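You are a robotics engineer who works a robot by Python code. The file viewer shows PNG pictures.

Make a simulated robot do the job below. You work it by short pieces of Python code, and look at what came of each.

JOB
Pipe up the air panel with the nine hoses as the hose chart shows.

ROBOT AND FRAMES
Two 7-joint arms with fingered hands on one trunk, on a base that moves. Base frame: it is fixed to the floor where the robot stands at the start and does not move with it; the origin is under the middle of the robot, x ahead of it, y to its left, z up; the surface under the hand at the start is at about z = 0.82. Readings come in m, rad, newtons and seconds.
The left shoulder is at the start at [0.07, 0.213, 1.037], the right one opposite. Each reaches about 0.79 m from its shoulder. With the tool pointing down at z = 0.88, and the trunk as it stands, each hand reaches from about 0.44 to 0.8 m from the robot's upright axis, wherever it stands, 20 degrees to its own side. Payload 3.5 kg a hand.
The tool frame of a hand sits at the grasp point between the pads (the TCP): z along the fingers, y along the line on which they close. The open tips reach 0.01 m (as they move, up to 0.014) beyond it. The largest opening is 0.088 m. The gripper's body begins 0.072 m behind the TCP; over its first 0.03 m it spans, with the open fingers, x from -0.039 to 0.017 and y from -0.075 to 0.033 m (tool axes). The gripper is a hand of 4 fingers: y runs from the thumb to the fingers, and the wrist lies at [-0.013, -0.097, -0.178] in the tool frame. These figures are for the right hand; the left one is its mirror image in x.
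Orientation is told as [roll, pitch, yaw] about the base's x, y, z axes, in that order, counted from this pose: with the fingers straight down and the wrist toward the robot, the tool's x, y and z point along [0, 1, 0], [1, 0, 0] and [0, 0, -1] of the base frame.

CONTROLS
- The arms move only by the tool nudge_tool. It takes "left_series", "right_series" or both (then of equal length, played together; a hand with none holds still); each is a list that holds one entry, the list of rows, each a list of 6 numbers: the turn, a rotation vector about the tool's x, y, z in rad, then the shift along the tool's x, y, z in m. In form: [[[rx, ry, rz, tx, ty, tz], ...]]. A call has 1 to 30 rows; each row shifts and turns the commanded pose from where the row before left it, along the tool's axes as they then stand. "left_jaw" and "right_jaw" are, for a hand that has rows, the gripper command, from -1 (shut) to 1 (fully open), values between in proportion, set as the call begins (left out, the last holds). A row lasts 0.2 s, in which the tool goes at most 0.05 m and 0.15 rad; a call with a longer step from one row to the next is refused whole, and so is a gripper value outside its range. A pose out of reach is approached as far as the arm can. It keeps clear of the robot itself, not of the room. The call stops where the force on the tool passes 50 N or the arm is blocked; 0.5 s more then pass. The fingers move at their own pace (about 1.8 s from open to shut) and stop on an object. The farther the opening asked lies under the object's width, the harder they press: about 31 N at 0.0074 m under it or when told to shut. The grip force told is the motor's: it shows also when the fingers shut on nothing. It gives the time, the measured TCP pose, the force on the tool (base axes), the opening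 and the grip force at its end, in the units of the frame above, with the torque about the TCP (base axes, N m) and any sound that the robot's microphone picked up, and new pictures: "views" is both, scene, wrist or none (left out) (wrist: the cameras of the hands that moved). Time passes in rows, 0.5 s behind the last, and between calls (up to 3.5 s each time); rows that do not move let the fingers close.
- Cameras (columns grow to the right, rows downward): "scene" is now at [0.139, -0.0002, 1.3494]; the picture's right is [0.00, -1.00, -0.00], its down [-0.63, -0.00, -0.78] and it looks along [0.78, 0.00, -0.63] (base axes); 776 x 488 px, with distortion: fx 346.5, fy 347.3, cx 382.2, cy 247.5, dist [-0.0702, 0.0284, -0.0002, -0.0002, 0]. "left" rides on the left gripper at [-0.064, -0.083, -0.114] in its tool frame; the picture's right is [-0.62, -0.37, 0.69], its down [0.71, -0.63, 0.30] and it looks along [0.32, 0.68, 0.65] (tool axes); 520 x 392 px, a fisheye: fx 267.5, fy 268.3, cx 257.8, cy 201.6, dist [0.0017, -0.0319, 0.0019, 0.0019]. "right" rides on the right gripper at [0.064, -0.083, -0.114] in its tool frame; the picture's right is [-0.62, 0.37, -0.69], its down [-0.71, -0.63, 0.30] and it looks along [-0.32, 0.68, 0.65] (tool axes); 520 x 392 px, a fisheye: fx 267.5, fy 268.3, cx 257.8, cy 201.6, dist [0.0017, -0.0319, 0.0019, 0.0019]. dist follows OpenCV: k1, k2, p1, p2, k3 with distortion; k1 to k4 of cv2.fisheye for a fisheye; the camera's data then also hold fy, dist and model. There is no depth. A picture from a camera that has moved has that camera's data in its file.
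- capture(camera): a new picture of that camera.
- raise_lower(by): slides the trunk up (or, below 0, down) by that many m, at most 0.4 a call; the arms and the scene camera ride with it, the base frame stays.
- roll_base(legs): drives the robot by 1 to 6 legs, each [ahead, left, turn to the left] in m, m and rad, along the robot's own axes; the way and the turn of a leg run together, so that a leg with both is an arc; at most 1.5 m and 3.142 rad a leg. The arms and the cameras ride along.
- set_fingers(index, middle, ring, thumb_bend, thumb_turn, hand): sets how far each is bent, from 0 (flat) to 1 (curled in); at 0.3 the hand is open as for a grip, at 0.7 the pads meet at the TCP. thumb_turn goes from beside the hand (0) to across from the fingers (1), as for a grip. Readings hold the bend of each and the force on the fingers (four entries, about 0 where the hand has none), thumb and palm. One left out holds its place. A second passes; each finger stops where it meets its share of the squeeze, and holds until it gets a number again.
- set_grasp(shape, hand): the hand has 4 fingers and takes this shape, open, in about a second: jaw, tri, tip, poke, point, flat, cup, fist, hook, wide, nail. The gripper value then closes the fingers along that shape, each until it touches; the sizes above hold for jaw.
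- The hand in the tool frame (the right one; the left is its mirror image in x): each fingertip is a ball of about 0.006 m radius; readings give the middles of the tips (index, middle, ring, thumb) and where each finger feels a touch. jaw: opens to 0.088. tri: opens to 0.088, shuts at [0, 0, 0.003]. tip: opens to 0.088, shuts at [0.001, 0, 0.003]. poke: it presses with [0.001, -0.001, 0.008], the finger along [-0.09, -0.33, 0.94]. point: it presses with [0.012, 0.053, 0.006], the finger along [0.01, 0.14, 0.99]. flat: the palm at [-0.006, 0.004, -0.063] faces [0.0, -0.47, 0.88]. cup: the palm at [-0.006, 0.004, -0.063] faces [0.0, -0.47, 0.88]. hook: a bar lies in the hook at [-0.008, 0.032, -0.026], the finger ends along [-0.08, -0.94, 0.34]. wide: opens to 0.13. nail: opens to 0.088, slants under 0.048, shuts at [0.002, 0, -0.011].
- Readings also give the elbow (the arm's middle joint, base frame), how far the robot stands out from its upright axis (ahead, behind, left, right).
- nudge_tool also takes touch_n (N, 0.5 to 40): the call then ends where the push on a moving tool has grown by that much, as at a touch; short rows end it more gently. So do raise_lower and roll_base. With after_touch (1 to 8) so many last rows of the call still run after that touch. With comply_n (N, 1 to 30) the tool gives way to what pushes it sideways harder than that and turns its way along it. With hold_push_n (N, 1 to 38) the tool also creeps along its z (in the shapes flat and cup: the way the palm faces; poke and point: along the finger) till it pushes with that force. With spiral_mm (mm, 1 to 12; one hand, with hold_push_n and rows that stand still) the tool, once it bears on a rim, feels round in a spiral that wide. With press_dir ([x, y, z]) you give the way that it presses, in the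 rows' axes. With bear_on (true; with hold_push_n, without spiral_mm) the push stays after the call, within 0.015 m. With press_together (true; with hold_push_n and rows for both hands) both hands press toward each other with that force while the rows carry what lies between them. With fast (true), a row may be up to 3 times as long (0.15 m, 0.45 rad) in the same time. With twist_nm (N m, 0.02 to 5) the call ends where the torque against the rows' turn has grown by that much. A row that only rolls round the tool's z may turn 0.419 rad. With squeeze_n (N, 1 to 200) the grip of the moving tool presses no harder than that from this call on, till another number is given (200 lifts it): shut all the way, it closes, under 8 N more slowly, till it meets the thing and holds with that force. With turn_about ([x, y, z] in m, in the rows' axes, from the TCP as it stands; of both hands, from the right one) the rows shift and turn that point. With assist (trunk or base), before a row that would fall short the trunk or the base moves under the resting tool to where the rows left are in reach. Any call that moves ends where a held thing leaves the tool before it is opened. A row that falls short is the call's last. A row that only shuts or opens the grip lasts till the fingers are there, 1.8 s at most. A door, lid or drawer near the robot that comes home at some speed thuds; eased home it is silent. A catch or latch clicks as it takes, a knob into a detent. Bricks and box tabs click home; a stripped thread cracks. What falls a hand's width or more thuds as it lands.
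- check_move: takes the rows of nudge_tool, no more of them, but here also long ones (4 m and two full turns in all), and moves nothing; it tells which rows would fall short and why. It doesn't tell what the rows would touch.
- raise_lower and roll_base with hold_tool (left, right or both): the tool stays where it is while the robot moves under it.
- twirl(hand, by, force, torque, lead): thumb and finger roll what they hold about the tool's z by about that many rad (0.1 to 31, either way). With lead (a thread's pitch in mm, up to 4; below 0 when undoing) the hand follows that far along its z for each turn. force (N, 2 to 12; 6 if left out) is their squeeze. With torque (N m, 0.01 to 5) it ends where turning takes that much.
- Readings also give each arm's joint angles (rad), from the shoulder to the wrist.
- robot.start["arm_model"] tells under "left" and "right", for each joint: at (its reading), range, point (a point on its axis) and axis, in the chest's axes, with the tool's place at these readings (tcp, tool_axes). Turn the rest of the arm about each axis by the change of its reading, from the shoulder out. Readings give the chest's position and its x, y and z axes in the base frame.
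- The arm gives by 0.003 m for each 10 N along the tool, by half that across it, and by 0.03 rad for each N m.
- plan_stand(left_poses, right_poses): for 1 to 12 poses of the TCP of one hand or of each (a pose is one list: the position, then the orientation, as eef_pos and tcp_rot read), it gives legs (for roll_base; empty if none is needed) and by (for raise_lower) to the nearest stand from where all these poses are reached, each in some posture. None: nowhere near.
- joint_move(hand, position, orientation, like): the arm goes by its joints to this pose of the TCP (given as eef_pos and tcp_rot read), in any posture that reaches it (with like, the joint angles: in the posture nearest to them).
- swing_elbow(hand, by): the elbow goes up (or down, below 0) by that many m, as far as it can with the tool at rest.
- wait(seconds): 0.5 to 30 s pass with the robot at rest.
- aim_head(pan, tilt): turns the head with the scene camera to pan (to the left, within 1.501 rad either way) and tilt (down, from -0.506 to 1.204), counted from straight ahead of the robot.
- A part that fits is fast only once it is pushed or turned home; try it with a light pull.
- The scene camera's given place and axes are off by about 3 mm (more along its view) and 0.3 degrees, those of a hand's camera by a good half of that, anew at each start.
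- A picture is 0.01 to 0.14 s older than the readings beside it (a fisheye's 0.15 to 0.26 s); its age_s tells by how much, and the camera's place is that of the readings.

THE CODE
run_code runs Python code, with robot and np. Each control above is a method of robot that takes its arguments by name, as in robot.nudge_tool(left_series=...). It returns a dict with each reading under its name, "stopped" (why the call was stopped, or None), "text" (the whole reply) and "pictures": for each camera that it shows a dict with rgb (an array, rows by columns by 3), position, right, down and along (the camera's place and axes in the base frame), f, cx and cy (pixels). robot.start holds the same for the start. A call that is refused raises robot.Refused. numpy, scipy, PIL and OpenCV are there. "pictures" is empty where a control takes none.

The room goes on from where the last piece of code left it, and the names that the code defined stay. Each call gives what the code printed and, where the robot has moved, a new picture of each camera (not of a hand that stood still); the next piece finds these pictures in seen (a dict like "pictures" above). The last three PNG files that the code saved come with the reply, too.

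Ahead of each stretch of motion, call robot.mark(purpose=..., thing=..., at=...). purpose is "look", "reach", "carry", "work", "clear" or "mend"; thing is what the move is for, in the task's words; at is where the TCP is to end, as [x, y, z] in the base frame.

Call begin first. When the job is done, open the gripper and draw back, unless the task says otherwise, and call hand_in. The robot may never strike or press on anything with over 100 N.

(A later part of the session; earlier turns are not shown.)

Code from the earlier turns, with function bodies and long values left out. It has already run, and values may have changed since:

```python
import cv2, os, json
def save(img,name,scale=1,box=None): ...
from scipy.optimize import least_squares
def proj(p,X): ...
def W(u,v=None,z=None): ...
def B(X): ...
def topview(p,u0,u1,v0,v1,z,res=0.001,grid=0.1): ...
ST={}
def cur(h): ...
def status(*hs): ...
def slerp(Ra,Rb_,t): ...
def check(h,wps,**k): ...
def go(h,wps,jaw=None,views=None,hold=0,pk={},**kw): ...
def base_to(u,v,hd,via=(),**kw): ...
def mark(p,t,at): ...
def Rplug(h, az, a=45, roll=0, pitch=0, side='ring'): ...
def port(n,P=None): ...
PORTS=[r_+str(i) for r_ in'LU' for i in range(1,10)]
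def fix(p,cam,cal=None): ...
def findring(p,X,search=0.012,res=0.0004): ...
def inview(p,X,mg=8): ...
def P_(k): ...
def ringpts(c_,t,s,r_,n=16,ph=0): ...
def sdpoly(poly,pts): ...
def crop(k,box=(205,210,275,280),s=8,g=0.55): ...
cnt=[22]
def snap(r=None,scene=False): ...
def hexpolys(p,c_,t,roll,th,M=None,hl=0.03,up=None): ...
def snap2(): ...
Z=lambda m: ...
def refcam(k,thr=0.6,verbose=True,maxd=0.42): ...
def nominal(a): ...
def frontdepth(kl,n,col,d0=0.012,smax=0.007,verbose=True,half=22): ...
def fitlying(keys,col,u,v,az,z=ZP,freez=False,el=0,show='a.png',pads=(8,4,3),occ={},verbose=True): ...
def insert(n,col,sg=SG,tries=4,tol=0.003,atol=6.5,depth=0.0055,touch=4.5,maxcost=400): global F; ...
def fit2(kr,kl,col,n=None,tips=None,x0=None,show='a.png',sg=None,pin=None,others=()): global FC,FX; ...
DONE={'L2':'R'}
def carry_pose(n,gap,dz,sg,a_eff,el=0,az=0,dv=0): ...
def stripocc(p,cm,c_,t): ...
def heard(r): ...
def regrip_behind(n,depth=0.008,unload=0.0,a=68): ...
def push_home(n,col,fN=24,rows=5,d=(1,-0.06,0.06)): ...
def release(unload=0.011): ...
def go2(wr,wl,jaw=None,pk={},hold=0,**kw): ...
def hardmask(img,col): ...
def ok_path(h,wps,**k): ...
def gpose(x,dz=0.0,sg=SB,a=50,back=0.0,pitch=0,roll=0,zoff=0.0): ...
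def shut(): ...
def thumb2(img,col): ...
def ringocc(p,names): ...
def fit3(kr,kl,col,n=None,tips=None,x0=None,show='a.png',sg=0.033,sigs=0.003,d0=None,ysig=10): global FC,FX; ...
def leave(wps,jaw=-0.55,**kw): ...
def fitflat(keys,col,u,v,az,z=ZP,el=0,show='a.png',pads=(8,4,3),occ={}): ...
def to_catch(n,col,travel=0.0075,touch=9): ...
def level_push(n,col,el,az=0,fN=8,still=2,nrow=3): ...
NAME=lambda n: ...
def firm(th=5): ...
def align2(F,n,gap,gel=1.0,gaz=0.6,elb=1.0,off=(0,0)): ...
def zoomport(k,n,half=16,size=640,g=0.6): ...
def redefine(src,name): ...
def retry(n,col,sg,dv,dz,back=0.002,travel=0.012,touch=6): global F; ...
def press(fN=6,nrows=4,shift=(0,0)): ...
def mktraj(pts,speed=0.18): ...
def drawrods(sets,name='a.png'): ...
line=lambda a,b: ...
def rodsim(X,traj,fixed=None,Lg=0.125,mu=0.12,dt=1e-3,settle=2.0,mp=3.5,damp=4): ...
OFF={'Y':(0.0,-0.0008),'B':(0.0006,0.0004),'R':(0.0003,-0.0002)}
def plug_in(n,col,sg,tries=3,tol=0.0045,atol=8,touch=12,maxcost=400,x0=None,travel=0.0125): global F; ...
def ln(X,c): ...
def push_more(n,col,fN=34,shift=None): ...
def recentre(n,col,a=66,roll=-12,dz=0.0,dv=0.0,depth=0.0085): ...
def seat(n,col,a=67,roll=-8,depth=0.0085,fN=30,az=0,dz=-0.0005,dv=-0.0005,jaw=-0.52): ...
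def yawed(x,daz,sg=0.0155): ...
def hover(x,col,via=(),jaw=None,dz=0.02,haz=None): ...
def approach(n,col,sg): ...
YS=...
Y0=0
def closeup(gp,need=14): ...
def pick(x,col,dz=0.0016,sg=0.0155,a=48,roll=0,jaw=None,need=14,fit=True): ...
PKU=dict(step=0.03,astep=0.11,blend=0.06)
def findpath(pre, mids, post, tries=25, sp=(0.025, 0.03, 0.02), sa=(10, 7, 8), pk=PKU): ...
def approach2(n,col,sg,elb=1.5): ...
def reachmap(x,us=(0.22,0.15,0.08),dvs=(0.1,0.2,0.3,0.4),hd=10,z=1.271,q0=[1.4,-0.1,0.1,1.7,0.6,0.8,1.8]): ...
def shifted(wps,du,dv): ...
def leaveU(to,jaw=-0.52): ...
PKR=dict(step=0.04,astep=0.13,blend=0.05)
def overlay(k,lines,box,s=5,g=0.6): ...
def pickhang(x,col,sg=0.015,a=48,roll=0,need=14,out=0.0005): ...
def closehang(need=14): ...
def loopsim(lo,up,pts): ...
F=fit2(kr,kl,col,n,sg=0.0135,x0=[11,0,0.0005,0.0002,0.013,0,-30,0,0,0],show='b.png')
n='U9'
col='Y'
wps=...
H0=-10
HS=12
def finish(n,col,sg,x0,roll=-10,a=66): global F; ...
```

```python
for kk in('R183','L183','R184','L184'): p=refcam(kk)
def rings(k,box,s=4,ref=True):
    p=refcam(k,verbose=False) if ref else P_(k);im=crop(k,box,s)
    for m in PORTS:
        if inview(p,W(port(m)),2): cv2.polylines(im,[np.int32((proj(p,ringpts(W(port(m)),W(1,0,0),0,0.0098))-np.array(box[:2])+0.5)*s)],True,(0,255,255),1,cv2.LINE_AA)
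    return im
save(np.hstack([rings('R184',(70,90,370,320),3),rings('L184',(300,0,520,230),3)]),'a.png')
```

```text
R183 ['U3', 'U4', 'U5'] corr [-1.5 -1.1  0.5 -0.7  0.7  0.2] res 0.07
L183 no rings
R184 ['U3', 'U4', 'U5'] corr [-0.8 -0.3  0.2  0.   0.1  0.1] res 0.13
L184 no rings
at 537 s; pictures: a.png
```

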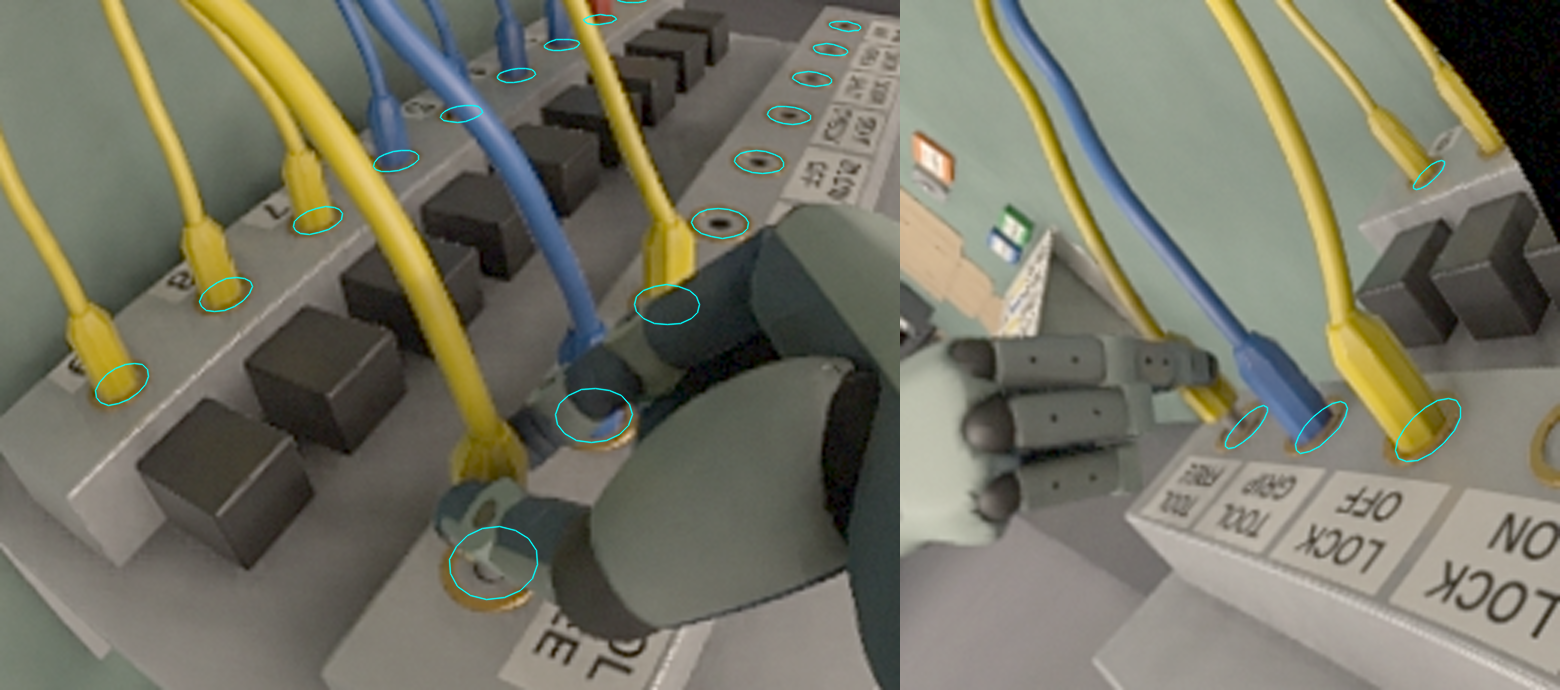

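```python
from scipy.ndimage import map_coordinates
refcam_old=refcam if 'refcam_old' not in globals() else refcam_old
TARGET=['U9']
def ringshift(p,n,rad=5.0):
    f=cv2.GaussianBlur(p['rgb'].astype(np.float32),(0,0),0.5);br=(f[...,0]-f[...,2])/(f.sum(2)+20)
    pts=[];th=np.linspace(0,2*np.pi,48,endpoint=False)
    hulls=[hexpolys(p,W(port(m)),W(1,0,0),0,W(1,0,0))[0] for m in list(DONE)+[n] if m[0]==n[0] and inview(p,W(port(m)),0)]
    for m in PORTS:
        if m[0]!=n[0] or abs(int(m[1])-int(n[1]))>2 or not inview(p,W(port(m)),12): continue
        if np.linalg.norm(W(port(m))-p['position'])>0.33: continue
        P3=lambda r_:proj(p,W(port(m)+np.c_[0*th-0.0005,r_*np.cos(th),r_*np.sin(th)]))
        a,b=P3(0.0098),P3(0.0098)-proj(p,W(port(m)));nrm=np.roll(a,-1,0)-np.roll(a,1,0);nrm=np.c_[nrm[:,1],-nrm[:,0]];nrm/=np.linalg.norm(nrm,axis=1)[:,None];nrm*=np.sign((nrm*b).sum(1))[:,None]
        ok=np.ones(len(a),bool)
        for hq in hulls: ok&=sdpoly(hq,a)>3.0
        pts.append(np.c_[a,a+nrm*3.0][ok])
    if not pts or sum(map(len,pts))<20: return None,0
    pts=np.vstack(pts);g=np.arange(-rad,rad+0.01,0.25);DX,DY=np.meshgrid(g,g)
    S=lambda c:np.clip(map_coordinates(br,[pts[:,c+1][None,None]+DY[...,None],pts[:,c][None,None]+DX[...,None]],order=1),0,0.22).mean(2)
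    sc=S(0)-0.7*S(2);j=np.unravel_index(sc.argmax(),sc.shape)
    return np.array([DX[j],DY[j]]),sc[j]
def refcam(k,verbose=True,**kw):
    p=refcam_old(k,verbose=verbose,**kw)
    if k[0]=='L':
        d,s=ringshift(p,TARGET[0])
        if verbose: print('  shift',d,round(float(s),3))
        if d is not None and s>0.04 and np.abs(d).max()<4.9 and np.linalg.norm(d)>1.0:
            X=W(port(TARGET[0]));uv=proj(p,X)+d
            x=least_squares(lambda x:np.r_[(proj(fix(p,'x',{'x':x}),X)-uv)/0.05,x[:3]/0.003,x[3:]/0.0015],np.zeros(6),x_scale=0.001).x;p=fix(p,'x',{'x':x})
    return p
for kk,m in(('L163','U8'),('L165','U8'),('L173','U7'),('L176','U7'),('L140','L9'),('L182','U9'),('L183','U9'),('L184','U9')):
    TARGET[0]=m;dn=dict(DONE);refcam(kk)
kr,kl=snap2();refcam(kl);dp,im=frontdepth(kl,n,col,d0=0.006,smax=0.005);save(np.hstack([im,zoomport(kl,n,size=450,half=24),zoomport(kr,n,size=450,half=24)]),'a.png');status('right')
```

```text
L163 ['U6', 'U7', 'U8', 'U9'] corr [-1.7  2.9  0.2  0.8 -0.4 -1. ] res 0.09
  shift [0.5  0.25] 0.146
L165 ['U6', 'U7'] corr [-0.2  2.1  0.4  1.1  0.  -1.1] res 0.03
  shift [0.5  0.25] 0.143
L173 ['U5', 'U6', 'U7'] corr [-0.2  2.6  1.   1.2  0.6 -0.4] res 0.03
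  shift [0.25 0.5 ] 0.166
L176 ['U5', 'U6'] corr [-0.8  2.2  1.3  1.4  1.1 -0.9] res 0.03
  shift [0.   0.75] 0.165
L140 ['U6', 'U7', 'U8', 'U9'] corr [-1.1 -0.2 -0.5  2.3  1.2 -1. ] res 0.07
  shift None 0.0
L182 no rings
  shift None 0.0
L183 no rings
  shift None 0.0
L184 no rings
  shift None 0.0
L185 no rings
  shift None 0.0
L185 U9 depth 3.7 dz 1.7 cost 10
t 536.8 stopped None | base [0.183  0.1763] hd 9.8 chest z 1.2686
  right p [0.8401 0.2017 1.0356] F [-9.  -0.5 -1.1] T [-0.01  0.04 -0.03] w 0.0088 g 19.7 ff [18.9, 0.0, 0.0, 0.0, 20.4, 0.0] 
    q [2.105, -0.087, -0.019, 1.382, -0.483, -0.009, -1.403] elbow [0.5417 0.0479 1.3943]
  >> right joints allow a turn about the tool's z of: [2.967, -1.571]
at 537 s; pictures: a.png
```

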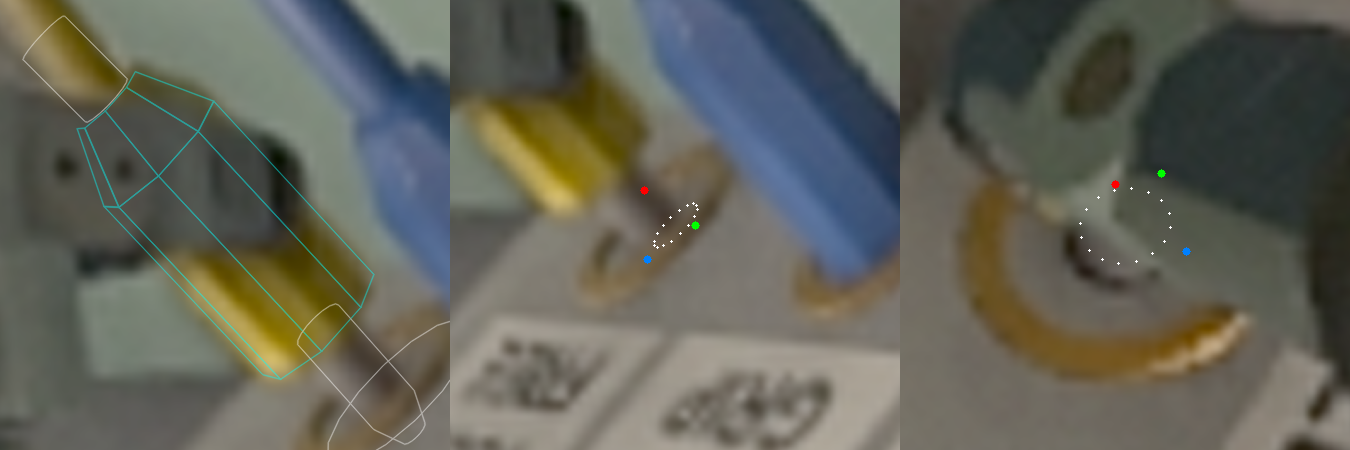

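```python
import inspect
print(status())
```

```text
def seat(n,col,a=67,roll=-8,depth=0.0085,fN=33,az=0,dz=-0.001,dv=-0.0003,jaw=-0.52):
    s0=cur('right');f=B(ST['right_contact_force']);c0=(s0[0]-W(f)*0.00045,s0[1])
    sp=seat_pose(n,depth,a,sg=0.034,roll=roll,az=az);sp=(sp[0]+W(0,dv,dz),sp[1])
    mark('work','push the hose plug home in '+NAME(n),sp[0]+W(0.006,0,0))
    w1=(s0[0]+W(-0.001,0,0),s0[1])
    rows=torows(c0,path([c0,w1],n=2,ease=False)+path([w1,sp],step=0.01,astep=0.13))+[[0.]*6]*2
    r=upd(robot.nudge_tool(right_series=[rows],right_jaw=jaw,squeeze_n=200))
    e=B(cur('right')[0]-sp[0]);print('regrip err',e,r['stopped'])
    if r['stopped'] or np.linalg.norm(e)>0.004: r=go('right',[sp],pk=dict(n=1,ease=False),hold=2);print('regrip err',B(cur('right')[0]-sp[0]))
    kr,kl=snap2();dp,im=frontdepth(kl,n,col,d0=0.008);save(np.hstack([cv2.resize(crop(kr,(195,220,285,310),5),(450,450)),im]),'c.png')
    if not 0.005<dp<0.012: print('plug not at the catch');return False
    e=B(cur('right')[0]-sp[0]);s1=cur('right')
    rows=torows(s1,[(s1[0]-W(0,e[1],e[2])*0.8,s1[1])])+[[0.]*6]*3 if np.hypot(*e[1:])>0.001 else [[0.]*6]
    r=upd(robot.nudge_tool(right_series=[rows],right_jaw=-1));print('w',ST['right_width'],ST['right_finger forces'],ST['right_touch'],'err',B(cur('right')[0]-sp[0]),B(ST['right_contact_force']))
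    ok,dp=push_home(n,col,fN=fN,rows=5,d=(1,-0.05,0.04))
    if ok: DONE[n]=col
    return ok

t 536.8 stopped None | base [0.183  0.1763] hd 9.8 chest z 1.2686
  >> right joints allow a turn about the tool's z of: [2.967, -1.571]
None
at 537 s; pictures: none, as the robot has not moved
```

```python
kr,kl=snap2()
save(np.hstack([zoomport(kr,'U9',size=450),zoomport(kl,'U9',size=450)]),'a.png')
save(np.hstack([P_(kr)['rgb'],P_(kl)['rgb']]),'b.png')
status('right')
```

```text
t 536.8 stopped None | base [0.183  0.1763] hd 9.8 chest z 1.2686
  right p [0.8401 0.2017 1.0356] F [-9.  -0.5 -1.1] T [-0.01  0.04 -0.03] w 0.0088 g 19.7 ff [18.9, 0.0, 0.0, 0.0, 20.4, 0.0] 
    q [2.105, -0.087, -0.019, 1.382, -0.483, -0.009, -1.403] elbow [0.5417 0.0479 1.3943]
  >> right joints allow a turn about the tool's z of: [2.967, -1.571]
at 537 s; pictures: a.png, b.png
```

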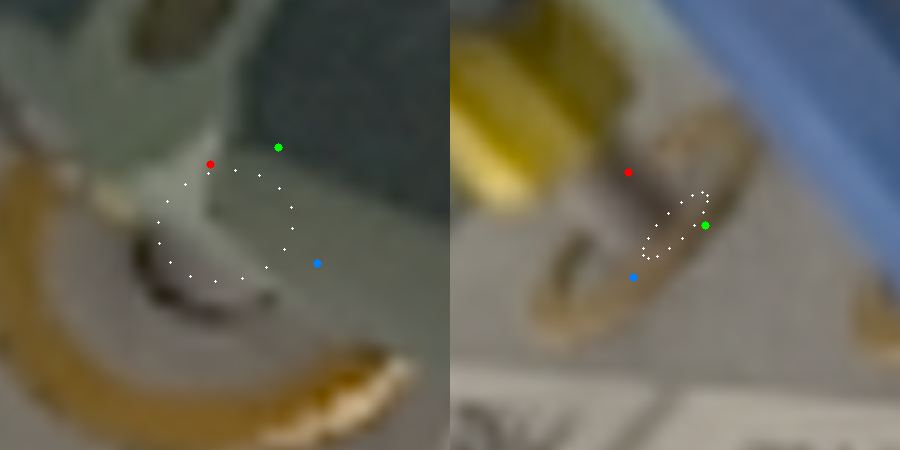

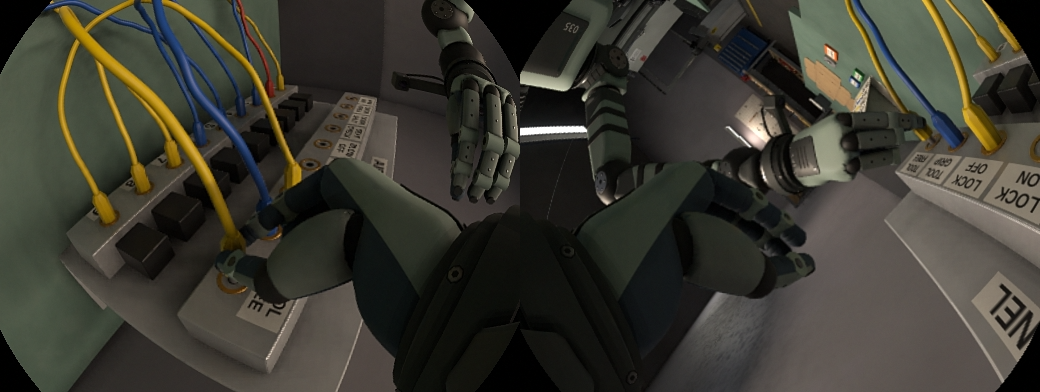

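```python
mark('work','push the yellow hose plug into TOOL FREE',W(0.844,0.2005,1.035))
press(11,4,shift=(-0.0012,-0.0004))
kr,kl=snap2();dp,im=frontdepth(kl,'U9','Y',d0=0.006,smax=0.005)
save(np.hstack([zoomport(kr,'U9',size=450),zoomport(kl,'U9',size=450),im]),'a.png');status('right')
```

```text
moved [ 3.5 -0.6 -0.1] F [-8.2 -2.1 -0.8] mean [-8.25 -1.42 -0.45] T [-0.02  0.01 -0.04] [18.7, 0.0, 0.0, 0.1, 21.0, 0.0] [0.0018, 0.0091, 0.0027] [0.0017, -0.0107, 0.0019]
L187 U9 depth 5.7 dz 1.6 cost 15
t 537.9 stopped None | base [0.183  0.1763] hd 9.8 chest z 1.2686
  right p [0.8435 0.2011 1.0355] F [-8.2 -2.1 -0.8] T [-0.02  0.01 -0.04] w 0.0081 g 20.1 ff [18.7, 0.0, 0.0, 0.1, 21.0, 0.0] 
    q [2.096, -0.084, -0.021, 1.368, -0.485, -0.016, -1.403] elbow [0.5443 0.0476 1.3915]
  >> right joints allow a turn about the tool's z of: [2.793, -1.571]
at 538 s; pictures: scene, a.png
```

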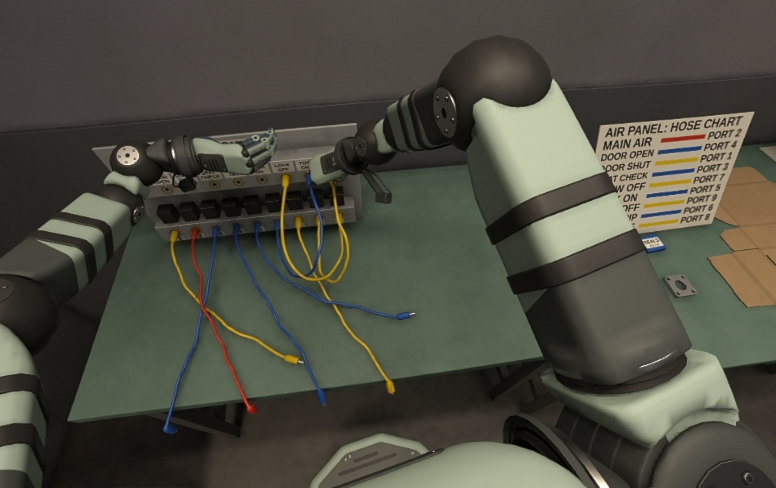

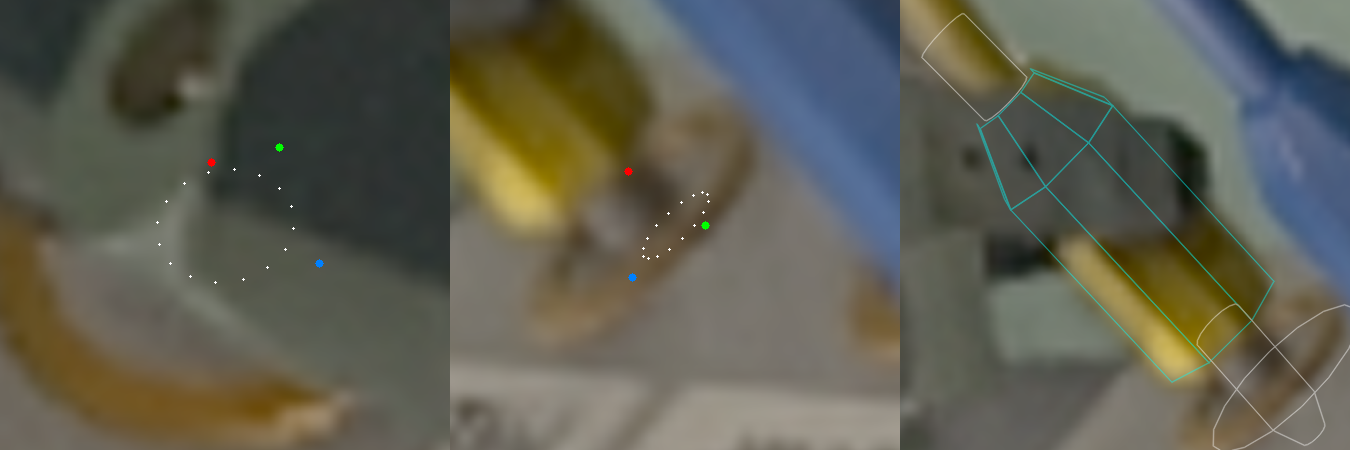

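```python
src=inspect.getsource(seat).replace("if not 0.005<dp<0.012","if not 0.005<dp+DB[0]<0.012")
DB=[0.0022]
redefine(src,'seat')
ok=seat('U9','Y',roll=-8,a=67,dv=-0.001);print(ok,DONE)
```

```text
regrip err [-0.001  -0.0002  0.0001] None
L188 U9 depth 7.1 dz 0.0 cost 12
w 0.0 [0.1, 0.1, 0.0, 0.0, 0.3, 0.0] [[0.0017, 0.006, 0.0033], None, None, [0.0018, -0.0081, 0.0017]] err [-0.0037 -0.0017  0.0004] [-5.5442  0.334   1.    ]
t 543.0 stopped None | base [0.1829 0.1763] hd 9.8 chest z 1.2697
  right p [0.8312 0.1992 1.0297] F [-25.8  -0.3   3.5] T [-0.04  0.06 -0.07] w 0.0 g 5.0 ff [5.3, 0.0, 0.1, 0.0, 4.8, 0.0] 
    q [2.044, -0.187, -0.08, 1.637, -0.518, 0.719, -1.775] elbow [0.5413 0.0757 1.378 ]
  >> right joints allow a turn about the tool's z of: [4.887, -0.524]
  >> heard: snap
[ 0.0091  0.0028 -0.0004] [[0.0012, 0.0055, 0.0036], [-0.0072, -0.0033, -0.0429], [-0.0209, -0.0062, -0.0493], [-0.0007, -0.0093, 0.0046]]
L189 U9 depth 13.4 dz 1.5 cost 23
True {'L2': 'R', 'L1': 'Y', 'L3': 'B', 'L4': 'B', 'L7': 'Y', 'L8': 'Y', 'L5': 'B', 'L9': 'Y', 'L6': 'B', 'U8': 'B', 'U7': 'Y', 'U9': 'Y'}
at 543 s; pictures: scene, right, left, c.png, b.png
```

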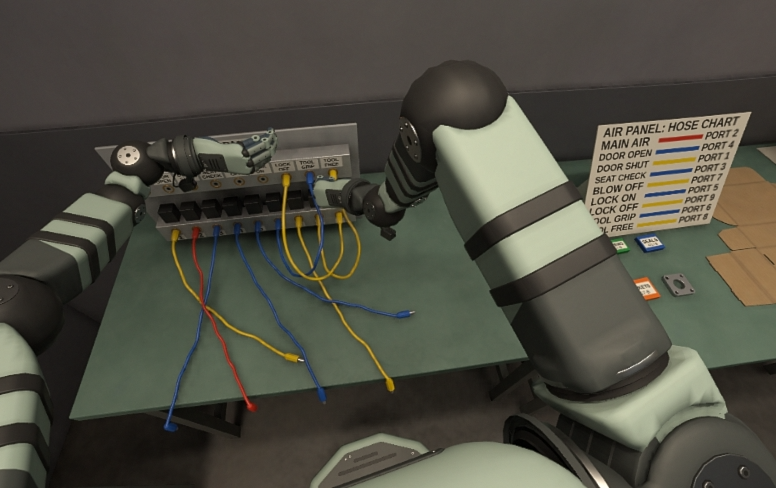

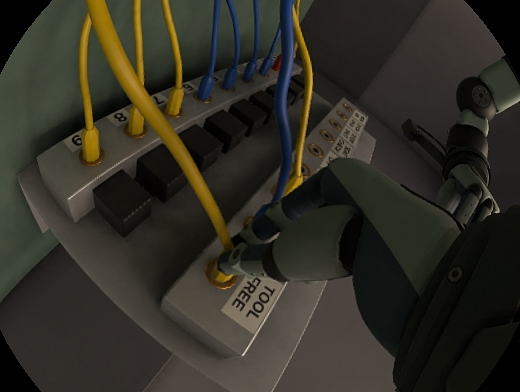

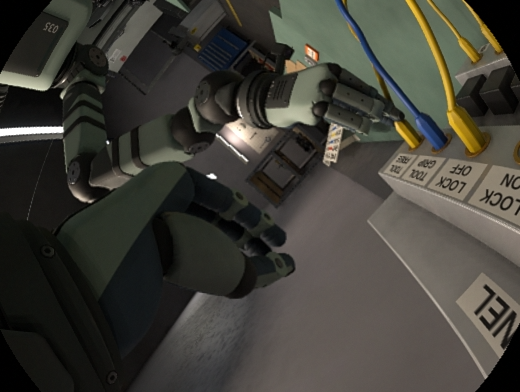

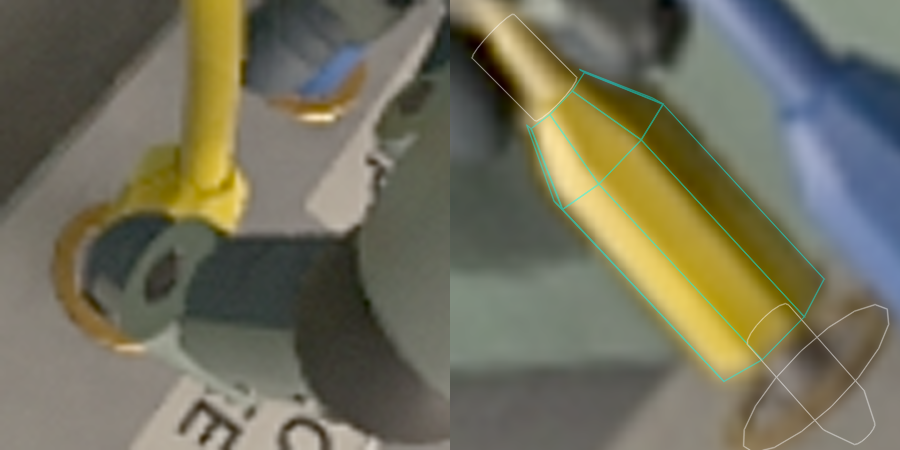

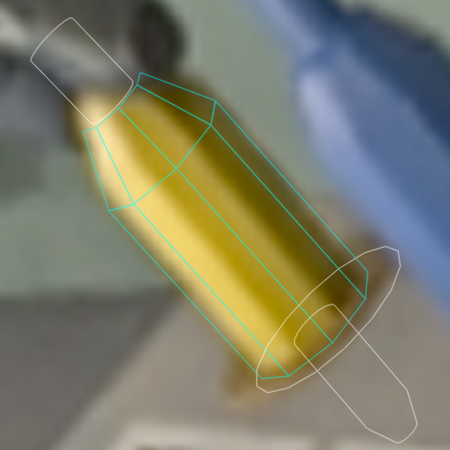

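```python
DB[0]=0
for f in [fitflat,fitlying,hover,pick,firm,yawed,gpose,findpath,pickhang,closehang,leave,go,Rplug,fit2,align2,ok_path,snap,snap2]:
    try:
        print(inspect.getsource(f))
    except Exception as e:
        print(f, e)
print(PKU,PKR,OFF,H0,HS,Y0,YS,TARGET)
```

```text
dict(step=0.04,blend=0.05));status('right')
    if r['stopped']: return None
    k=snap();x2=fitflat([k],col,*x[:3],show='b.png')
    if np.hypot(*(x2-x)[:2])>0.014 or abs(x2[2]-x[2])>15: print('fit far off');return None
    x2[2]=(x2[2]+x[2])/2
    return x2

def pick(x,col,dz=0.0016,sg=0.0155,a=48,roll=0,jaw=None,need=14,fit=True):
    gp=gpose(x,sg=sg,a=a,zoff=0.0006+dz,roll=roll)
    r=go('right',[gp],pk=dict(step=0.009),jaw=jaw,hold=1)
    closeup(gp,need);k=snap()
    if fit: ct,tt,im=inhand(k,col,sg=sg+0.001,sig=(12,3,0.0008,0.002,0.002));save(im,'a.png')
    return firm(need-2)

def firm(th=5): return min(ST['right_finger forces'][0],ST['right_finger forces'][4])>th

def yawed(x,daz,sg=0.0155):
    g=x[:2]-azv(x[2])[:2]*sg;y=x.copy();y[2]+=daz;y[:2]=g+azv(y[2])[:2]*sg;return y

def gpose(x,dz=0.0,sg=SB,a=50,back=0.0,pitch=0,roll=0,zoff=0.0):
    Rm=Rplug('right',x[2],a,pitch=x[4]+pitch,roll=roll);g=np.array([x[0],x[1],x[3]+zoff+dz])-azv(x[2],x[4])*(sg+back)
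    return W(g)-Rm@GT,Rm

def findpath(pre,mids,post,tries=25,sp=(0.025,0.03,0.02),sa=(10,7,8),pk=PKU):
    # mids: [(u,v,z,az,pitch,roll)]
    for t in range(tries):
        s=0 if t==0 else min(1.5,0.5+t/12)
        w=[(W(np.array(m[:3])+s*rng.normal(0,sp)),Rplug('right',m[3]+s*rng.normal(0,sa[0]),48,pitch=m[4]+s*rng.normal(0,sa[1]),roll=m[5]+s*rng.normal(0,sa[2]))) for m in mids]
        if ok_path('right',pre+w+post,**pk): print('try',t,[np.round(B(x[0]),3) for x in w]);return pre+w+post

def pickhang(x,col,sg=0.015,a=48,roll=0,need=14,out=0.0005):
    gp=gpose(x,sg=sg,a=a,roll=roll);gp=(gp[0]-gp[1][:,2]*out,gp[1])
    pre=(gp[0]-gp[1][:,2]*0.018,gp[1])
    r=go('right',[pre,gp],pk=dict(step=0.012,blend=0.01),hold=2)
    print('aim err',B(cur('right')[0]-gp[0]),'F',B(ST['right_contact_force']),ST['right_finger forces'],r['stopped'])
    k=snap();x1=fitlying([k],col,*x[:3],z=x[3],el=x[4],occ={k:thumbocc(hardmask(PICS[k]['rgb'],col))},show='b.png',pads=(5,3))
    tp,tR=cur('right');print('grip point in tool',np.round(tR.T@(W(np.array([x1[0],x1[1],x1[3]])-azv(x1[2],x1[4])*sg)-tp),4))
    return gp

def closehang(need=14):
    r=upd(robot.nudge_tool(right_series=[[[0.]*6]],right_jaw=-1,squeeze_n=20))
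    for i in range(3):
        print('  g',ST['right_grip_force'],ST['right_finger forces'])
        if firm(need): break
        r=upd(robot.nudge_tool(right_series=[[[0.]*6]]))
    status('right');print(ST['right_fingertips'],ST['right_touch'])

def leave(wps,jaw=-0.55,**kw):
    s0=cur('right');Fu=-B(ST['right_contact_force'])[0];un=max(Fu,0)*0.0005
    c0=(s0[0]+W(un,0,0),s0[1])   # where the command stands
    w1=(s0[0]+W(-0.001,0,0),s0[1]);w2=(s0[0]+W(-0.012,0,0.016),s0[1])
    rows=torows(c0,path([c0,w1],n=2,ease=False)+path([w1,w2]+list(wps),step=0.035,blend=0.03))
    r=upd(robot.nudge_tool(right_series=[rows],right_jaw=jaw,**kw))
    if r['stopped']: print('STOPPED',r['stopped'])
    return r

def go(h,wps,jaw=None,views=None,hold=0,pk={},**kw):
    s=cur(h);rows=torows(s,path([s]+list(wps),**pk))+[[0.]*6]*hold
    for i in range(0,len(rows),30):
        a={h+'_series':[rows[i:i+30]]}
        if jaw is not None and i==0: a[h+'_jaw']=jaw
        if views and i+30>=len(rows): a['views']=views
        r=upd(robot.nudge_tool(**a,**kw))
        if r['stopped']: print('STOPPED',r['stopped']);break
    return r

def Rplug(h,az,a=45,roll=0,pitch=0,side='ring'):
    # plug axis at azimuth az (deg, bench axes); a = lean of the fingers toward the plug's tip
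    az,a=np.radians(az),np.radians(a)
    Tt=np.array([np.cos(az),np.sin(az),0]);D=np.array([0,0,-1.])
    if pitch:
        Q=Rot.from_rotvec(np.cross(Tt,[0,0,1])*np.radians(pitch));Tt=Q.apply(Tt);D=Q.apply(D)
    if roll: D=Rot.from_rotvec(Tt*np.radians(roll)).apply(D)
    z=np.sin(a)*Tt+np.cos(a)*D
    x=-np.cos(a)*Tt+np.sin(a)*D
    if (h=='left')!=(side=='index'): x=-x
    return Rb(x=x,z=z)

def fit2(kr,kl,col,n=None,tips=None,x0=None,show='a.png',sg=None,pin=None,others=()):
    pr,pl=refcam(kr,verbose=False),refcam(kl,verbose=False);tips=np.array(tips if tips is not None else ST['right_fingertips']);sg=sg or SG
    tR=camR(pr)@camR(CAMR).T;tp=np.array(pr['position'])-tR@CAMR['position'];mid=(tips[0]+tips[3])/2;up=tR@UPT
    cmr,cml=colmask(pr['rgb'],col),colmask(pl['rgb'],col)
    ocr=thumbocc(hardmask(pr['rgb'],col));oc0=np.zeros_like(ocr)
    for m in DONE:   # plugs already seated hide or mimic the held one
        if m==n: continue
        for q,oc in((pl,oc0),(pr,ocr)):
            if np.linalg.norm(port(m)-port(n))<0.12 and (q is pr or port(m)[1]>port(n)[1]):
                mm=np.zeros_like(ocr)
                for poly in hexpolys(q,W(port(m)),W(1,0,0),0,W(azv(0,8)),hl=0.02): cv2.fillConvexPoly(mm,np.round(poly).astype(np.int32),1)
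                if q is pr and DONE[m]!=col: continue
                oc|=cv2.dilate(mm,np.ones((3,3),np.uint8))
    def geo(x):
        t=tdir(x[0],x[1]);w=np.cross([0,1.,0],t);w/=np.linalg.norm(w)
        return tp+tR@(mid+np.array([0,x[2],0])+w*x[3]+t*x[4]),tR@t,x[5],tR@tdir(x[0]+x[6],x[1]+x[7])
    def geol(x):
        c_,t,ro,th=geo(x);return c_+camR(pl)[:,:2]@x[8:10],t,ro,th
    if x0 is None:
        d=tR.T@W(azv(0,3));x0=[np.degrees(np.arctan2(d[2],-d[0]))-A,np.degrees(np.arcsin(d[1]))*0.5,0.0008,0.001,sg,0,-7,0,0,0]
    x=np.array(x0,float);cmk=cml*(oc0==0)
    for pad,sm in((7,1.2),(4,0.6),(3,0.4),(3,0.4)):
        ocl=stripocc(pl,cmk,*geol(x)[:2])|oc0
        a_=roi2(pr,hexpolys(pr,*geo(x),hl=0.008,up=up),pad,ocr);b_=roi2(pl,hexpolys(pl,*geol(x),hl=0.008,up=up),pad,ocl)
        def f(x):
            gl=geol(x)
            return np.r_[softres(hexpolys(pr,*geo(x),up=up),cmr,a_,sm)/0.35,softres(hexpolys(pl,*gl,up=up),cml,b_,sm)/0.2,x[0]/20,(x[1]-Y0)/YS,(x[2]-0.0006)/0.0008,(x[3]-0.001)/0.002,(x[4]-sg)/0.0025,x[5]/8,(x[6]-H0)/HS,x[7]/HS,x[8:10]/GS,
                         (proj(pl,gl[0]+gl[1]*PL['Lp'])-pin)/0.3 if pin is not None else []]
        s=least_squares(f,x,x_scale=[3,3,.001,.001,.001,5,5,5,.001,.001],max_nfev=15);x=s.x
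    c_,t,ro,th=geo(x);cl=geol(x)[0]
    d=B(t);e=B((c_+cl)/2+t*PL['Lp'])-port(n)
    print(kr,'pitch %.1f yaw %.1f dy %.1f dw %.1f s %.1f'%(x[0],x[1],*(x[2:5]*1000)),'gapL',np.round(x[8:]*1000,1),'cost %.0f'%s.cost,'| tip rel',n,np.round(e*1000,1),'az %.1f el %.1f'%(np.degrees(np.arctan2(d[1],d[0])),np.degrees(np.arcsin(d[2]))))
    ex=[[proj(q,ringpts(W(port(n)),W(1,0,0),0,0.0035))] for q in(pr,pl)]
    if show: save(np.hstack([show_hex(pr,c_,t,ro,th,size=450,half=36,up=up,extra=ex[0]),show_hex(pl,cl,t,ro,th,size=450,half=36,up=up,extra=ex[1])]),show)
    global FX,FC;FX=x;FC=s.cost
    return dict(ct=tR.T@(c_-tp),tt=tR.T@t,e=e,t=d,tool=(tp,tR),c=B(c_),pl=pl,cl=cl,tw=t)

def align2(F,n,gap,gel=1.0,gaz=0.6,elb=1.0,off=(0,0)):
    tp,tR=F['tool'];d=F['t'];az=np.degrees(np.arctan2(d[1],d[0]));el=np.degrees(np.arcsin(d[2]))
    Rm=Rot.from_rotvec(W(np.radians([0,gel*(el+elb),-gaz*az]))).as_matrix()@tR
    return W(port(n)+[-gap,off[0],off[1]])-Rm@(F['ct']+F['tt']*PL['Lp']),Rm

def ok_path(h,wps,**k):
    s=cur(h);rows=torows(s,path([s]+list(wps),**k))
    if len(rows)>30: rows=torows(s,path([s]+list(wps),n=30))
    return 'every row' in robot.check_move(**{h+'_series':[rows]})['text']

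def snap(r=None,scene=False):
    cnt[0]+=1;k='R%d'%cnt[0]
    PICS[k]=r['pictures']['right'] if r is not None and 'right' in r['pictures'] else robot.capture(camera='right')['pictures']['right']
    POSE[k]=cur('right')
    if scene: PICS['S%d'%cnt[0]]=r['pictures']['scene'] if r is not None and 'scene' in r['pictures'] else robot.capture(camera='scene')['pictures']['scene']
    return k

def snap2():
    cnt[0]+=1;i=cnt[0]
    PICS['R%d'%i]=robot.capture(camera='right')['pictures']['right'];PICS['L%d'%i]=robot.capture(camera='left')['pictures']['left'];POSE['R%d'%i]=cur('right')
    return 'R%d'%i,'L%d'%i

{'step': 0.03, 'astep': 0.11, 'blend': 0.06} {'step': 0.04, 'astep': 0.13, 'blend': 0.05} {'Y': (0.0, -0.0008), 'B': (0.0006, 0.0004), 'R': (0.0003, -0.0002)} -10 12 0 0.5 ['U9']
at 543 s; pictures: none, as the robot has not moved
```

```python
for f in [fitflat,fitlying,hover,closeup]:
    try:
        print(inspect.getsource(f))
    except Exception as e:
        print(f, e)
k=snap(scene=True)
im=topview(P_('S%d'%cnt[0]),0.40,1.0,-0.3,0.7,0.826)
print(type(im), getattr(im,'shape',None))
if im is not None: save(im,'a.png')
```

```text
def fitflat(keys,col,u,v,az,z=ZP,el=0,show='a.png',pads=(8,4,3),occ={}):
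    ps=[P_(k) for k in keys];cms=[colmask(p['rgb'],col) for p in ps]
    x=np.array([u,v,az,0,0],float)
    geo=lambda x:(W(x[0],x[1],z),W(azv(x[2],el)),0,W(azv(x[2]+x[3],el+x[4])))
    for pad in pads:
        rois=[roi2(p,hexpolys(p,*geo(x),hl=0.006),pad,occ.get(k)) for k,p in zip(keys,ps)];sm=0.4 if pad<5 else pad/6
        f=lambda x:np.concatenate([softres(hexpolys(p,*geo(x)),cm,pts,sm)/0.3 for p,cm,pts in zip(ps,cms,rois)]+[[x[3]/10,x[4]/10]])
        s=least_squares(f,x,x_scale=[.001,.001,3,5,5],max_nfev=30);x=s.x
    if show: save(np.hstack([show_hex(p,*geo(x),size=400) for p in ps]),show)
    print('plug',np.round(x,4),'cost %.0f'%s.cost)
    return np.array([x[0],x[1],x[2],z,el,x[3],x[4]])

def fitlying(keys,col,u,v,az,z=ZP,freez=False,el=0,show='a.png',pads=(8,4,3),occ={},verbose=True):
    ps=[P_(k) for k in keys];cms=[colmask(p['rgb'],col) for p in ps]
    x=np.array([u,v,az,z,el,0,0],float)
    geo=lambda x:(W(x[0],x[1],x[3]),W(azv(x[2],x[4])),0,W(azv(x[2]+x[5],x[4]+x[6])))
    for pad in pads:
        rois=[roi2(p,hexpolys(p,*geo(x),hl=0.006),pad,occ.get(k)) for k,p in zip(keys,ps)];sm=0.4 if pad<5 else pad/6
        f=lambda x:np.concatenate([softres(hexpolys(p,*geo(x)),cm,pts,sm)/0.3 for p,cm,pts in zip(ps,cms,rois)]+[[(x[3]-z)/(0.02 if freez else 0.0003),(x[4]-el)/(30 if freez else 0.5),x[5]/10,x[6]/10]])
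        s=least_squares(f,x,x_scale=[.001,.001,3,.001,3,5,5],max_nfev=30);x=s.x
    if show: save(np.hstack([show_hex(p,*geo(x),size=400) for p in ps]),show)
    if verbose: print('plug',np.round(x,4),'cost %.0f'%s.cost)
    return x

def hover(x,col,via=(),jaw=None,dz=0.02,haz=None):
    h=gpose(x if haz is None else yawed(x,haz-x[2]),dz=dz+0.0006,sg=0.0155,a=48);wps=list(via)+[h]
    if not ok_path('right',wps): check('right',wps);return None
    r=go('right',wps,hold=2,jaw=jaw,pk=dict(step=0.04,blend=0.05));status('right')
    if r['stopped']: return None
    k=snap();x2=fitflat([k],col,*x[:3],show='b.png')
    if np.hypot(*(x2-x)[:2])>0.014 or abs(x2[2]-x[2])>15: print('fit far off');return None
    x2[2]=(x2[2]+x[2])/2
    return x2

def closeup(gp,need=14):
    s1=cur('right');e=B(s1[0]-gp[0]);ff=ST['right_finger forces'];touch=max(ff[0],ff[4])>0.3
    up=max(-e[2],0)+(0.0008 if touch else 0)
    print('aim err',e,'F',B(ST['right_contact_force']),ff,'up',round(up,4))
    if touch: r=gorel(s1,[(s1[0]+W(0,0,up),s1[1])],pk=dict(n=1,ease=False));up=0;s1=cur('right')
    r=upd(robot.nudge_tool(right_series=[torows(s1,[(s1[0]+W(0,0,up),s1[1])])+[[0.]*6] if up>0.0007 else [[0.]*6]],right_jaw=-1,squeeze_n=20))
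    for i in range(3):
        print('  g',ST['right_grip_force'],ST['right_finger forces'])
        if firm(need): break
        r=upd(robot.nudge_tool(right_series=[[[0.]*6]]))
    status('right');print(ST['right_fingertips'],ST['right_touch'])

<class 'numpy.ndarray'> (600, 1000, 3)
at 543 s; pictures: a.png
```

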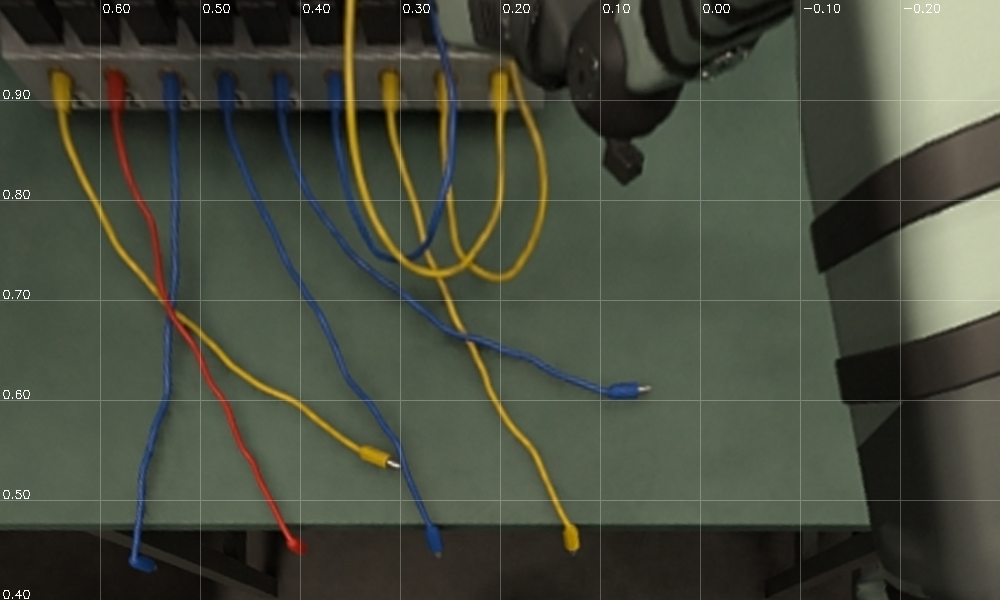

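```python
n='U6';col='B';TARGET[0]=n
x=fitflat(['S%d'%cnt[0]],col,0.610,0.062,-87)
dv=0.325-0.1763
def sh(p,d): return (p[0]+W(0,d,0),p[1])
s0=cur('right');p=B(s0[0])
a1=(W(0.80,p[1]-0.012,1.085),slerp(s0[1],Rplug('right',-15,48),0.5))
a2=(W(0.745,0.09,1.085),Rplug('right',-30,48))
a3=(W(0.63,0.085-dv,0.93),Rplug('right',-80,48))
hv=sh(gpose(x,dz=0.0206,sg=0.0155,a=48),-dv);gp=sh(gpose(x,sg=0.0155,a=48),-dv)
print(ok_path('right',[a1,a2,a3,hv,gp],step=0.04,blend=0.04))
check('right',[a1,a2,a3,hv,gp])
```

```text
plug [  0.6101   0.064  -86.2774 -15.7805  -7.5855] cost 15
True
check right 17 every row is in reach
right fingertips at the last pose, as now bent (base frame): [[0.609, -0.184, 0.825], [0.604, -0.153, 0.862], [0.601, -0.157, 0.876], [0.595, -0.183, 0.825]]
at 543 s; pictures: scene, a.png
```

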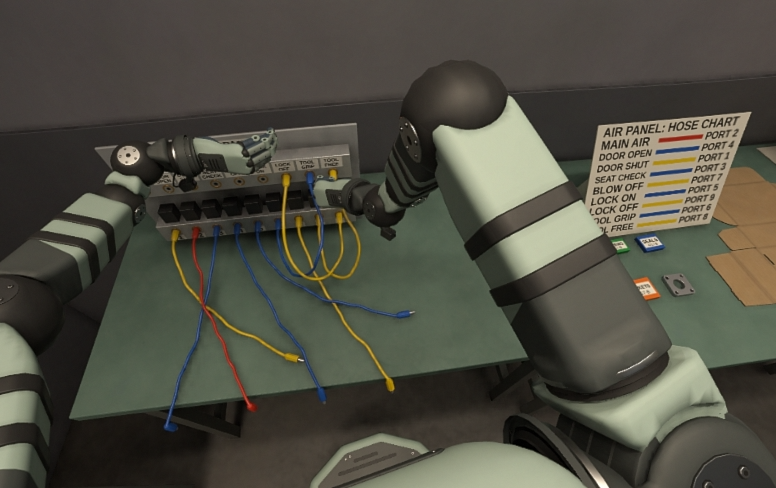

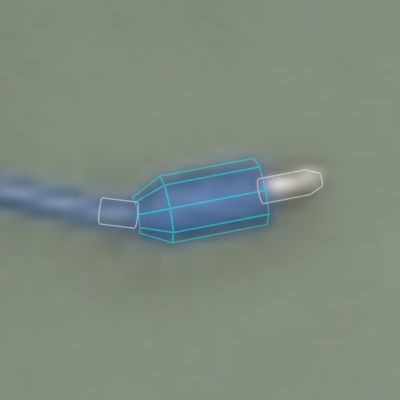

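```python
a3=(W(0.612,0.07-dv,0.90),Rplug('right',-84,48))
mark('clear','yellow hose plug in TOOL FREE',a3[0])
r=leave([a1,a2,a3],jaw=-0.52,squeeze_n=20);status('right')
if not r['stopped']:
    mark('reach','free plug of the blue hose from port 5',gpose(x,sg=0.0155,a=48)[0])
    r=base_to(0.18,0.325,10);status('right')
    k=snap(r,scene=True)
    x=fitflat([k,'S%d'%cnt[0]],col,*x[:3])
```

```text
t 547.0 stopped None | base [0.183  0.1763] hd 9.8 chest z 1.267
  right p [ 0.617  -0.0846  0.8988] F [ 0.2 -0.4 -0.4] T [0.02 0.   0.01] w 0.0221 g 0.0 ff [0.0, 0.0, 0.1, 0.1, 0.0, 0.1] 
    q [1.649, -0.218, 0.157, 2.089, 1.335, 0.578, 0.691] elbow [0.5547 0.0922 1.2613]
  >> right joints allow a turn about the tool's z of: [0.698, -3.316]
t 548.9 stopped None | base [0.1781 0.3222] hd 9.9 chest z 1.2684
  right p [0.615  0.0676 0.8998] F [-0.4  0.2 -0.6] T [ 0.04 -0.03  0.  ] w 0.0221 g 0.1 ff [0.0, 0.0, 0.1, 0.0, 0.1, 0.1] 
    q [1.651, -0.218, 0.157, 2.089, 1.333, 0.578, 0.689] elbow [0.555  0.2447 1.262 ]
plug [  0.6091   0.0663 -84.8696 -14.6405 -11.176 ] cost 509
at 549 s; pictures: scene, right, left, a.png
```

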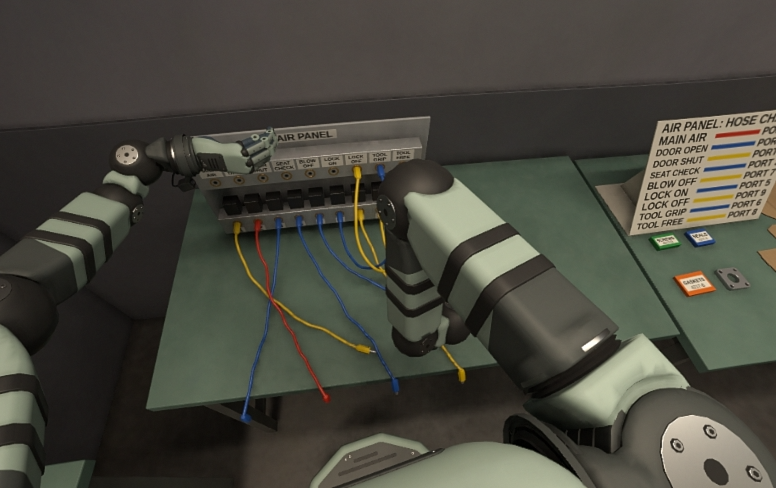

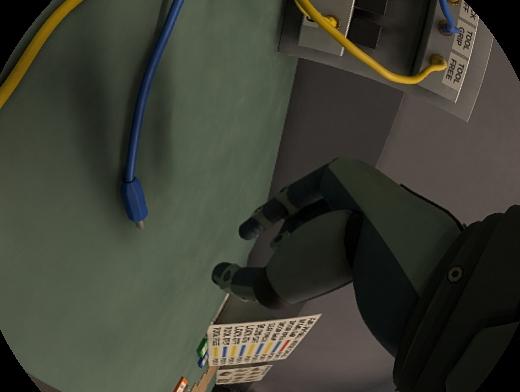

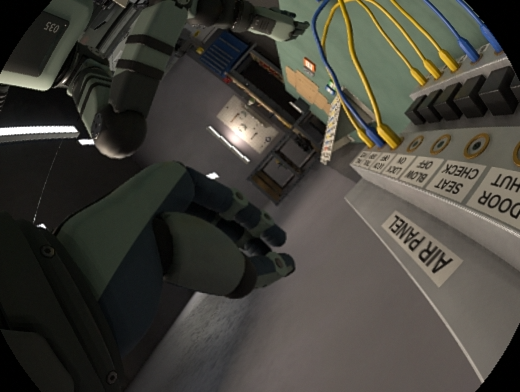

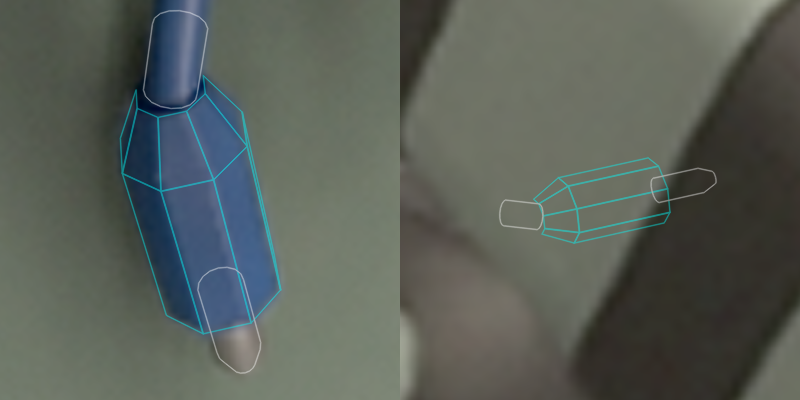

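```python
x=fitflat([k],col,*x[:3])
x2=hover(x,col)
if x2 is not None:
    ok=pick(x2,col);print(ok)
```

```text
plug [  0.6091   0.0663 -84.8044 -12.8325 -12.7314] cost 54
t 550.0 stopped None | base [0.1781 0.3222] hd 9.8 chest z 1.2684
  right p [0.606  0.0813 0.8494] F [-0.1 -1.5 -0.3] T [-0.01 -0.02  0.02] w 0.0221 g 0.1 ff [0.0, 0.1, 0.1, 0.0, 0.0, 0.0] 
    q [1.497, -0.248, 0.152, 1.911, 1.319, 0.546, 0.661] elbow [0.5456 0.2516 1.2212]
  >> right joints allow a turn about the tool's z of: [0.524, -3.316]
plug [  0.6086   0.0682 -81.7442 -28.0789  -1.8466] cost 225
aim err [ 0.0011  0.0014 -0.0006] F [ 0.4639 -0.3237  0.    ] [0.0, 0.0, 0.1, 0.1, 0.0, 0.0] up 0.0006
  g 20.0 [18.3, 0.1, 0.0, 0.0, 15.0, 0.0]
t 552.3 stopped None | base [0.1781 0.3222] hd 9.8 chest z 1.2685
  right p [0.6095 0.086  0.8312] F [ 0.7 -1.   2.7] T [-0.02 -0.1   0.01] w 0.0086 g 20.0 ff [18.3, 0.1, 0.0, 0.0, 15.0, 0.0] 
    q [1.435, -0.262, 0.131, 1.831, 1.318, 0.552, 0.641] elbow [0.5411 0.2522 1.2017]
  >> right joints allow a turn about the tool's z of: [0.524, -3.142]
[[0.0044, 0.0083, 0.0044], [-0.0063, -0.003, -0.0425], [-0.0211, -0.0065, -0.0483], [-0.0012, -0.01, 0.0023]] [[0.0033, 0.0055, 0.0054], None, None, [-0.0006, -0.0087, 0.0022]]
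R193 pitch 13.8 yaw -4.4 dy -1.3 dw -0.2 s 21.4 roll 30 hose 5 -4 cost 56 sd [1.1 2. ] tip [-19.4  -4.9  31.7]
True
at 552 s; pictures: scene, right, b.png, a.png
```

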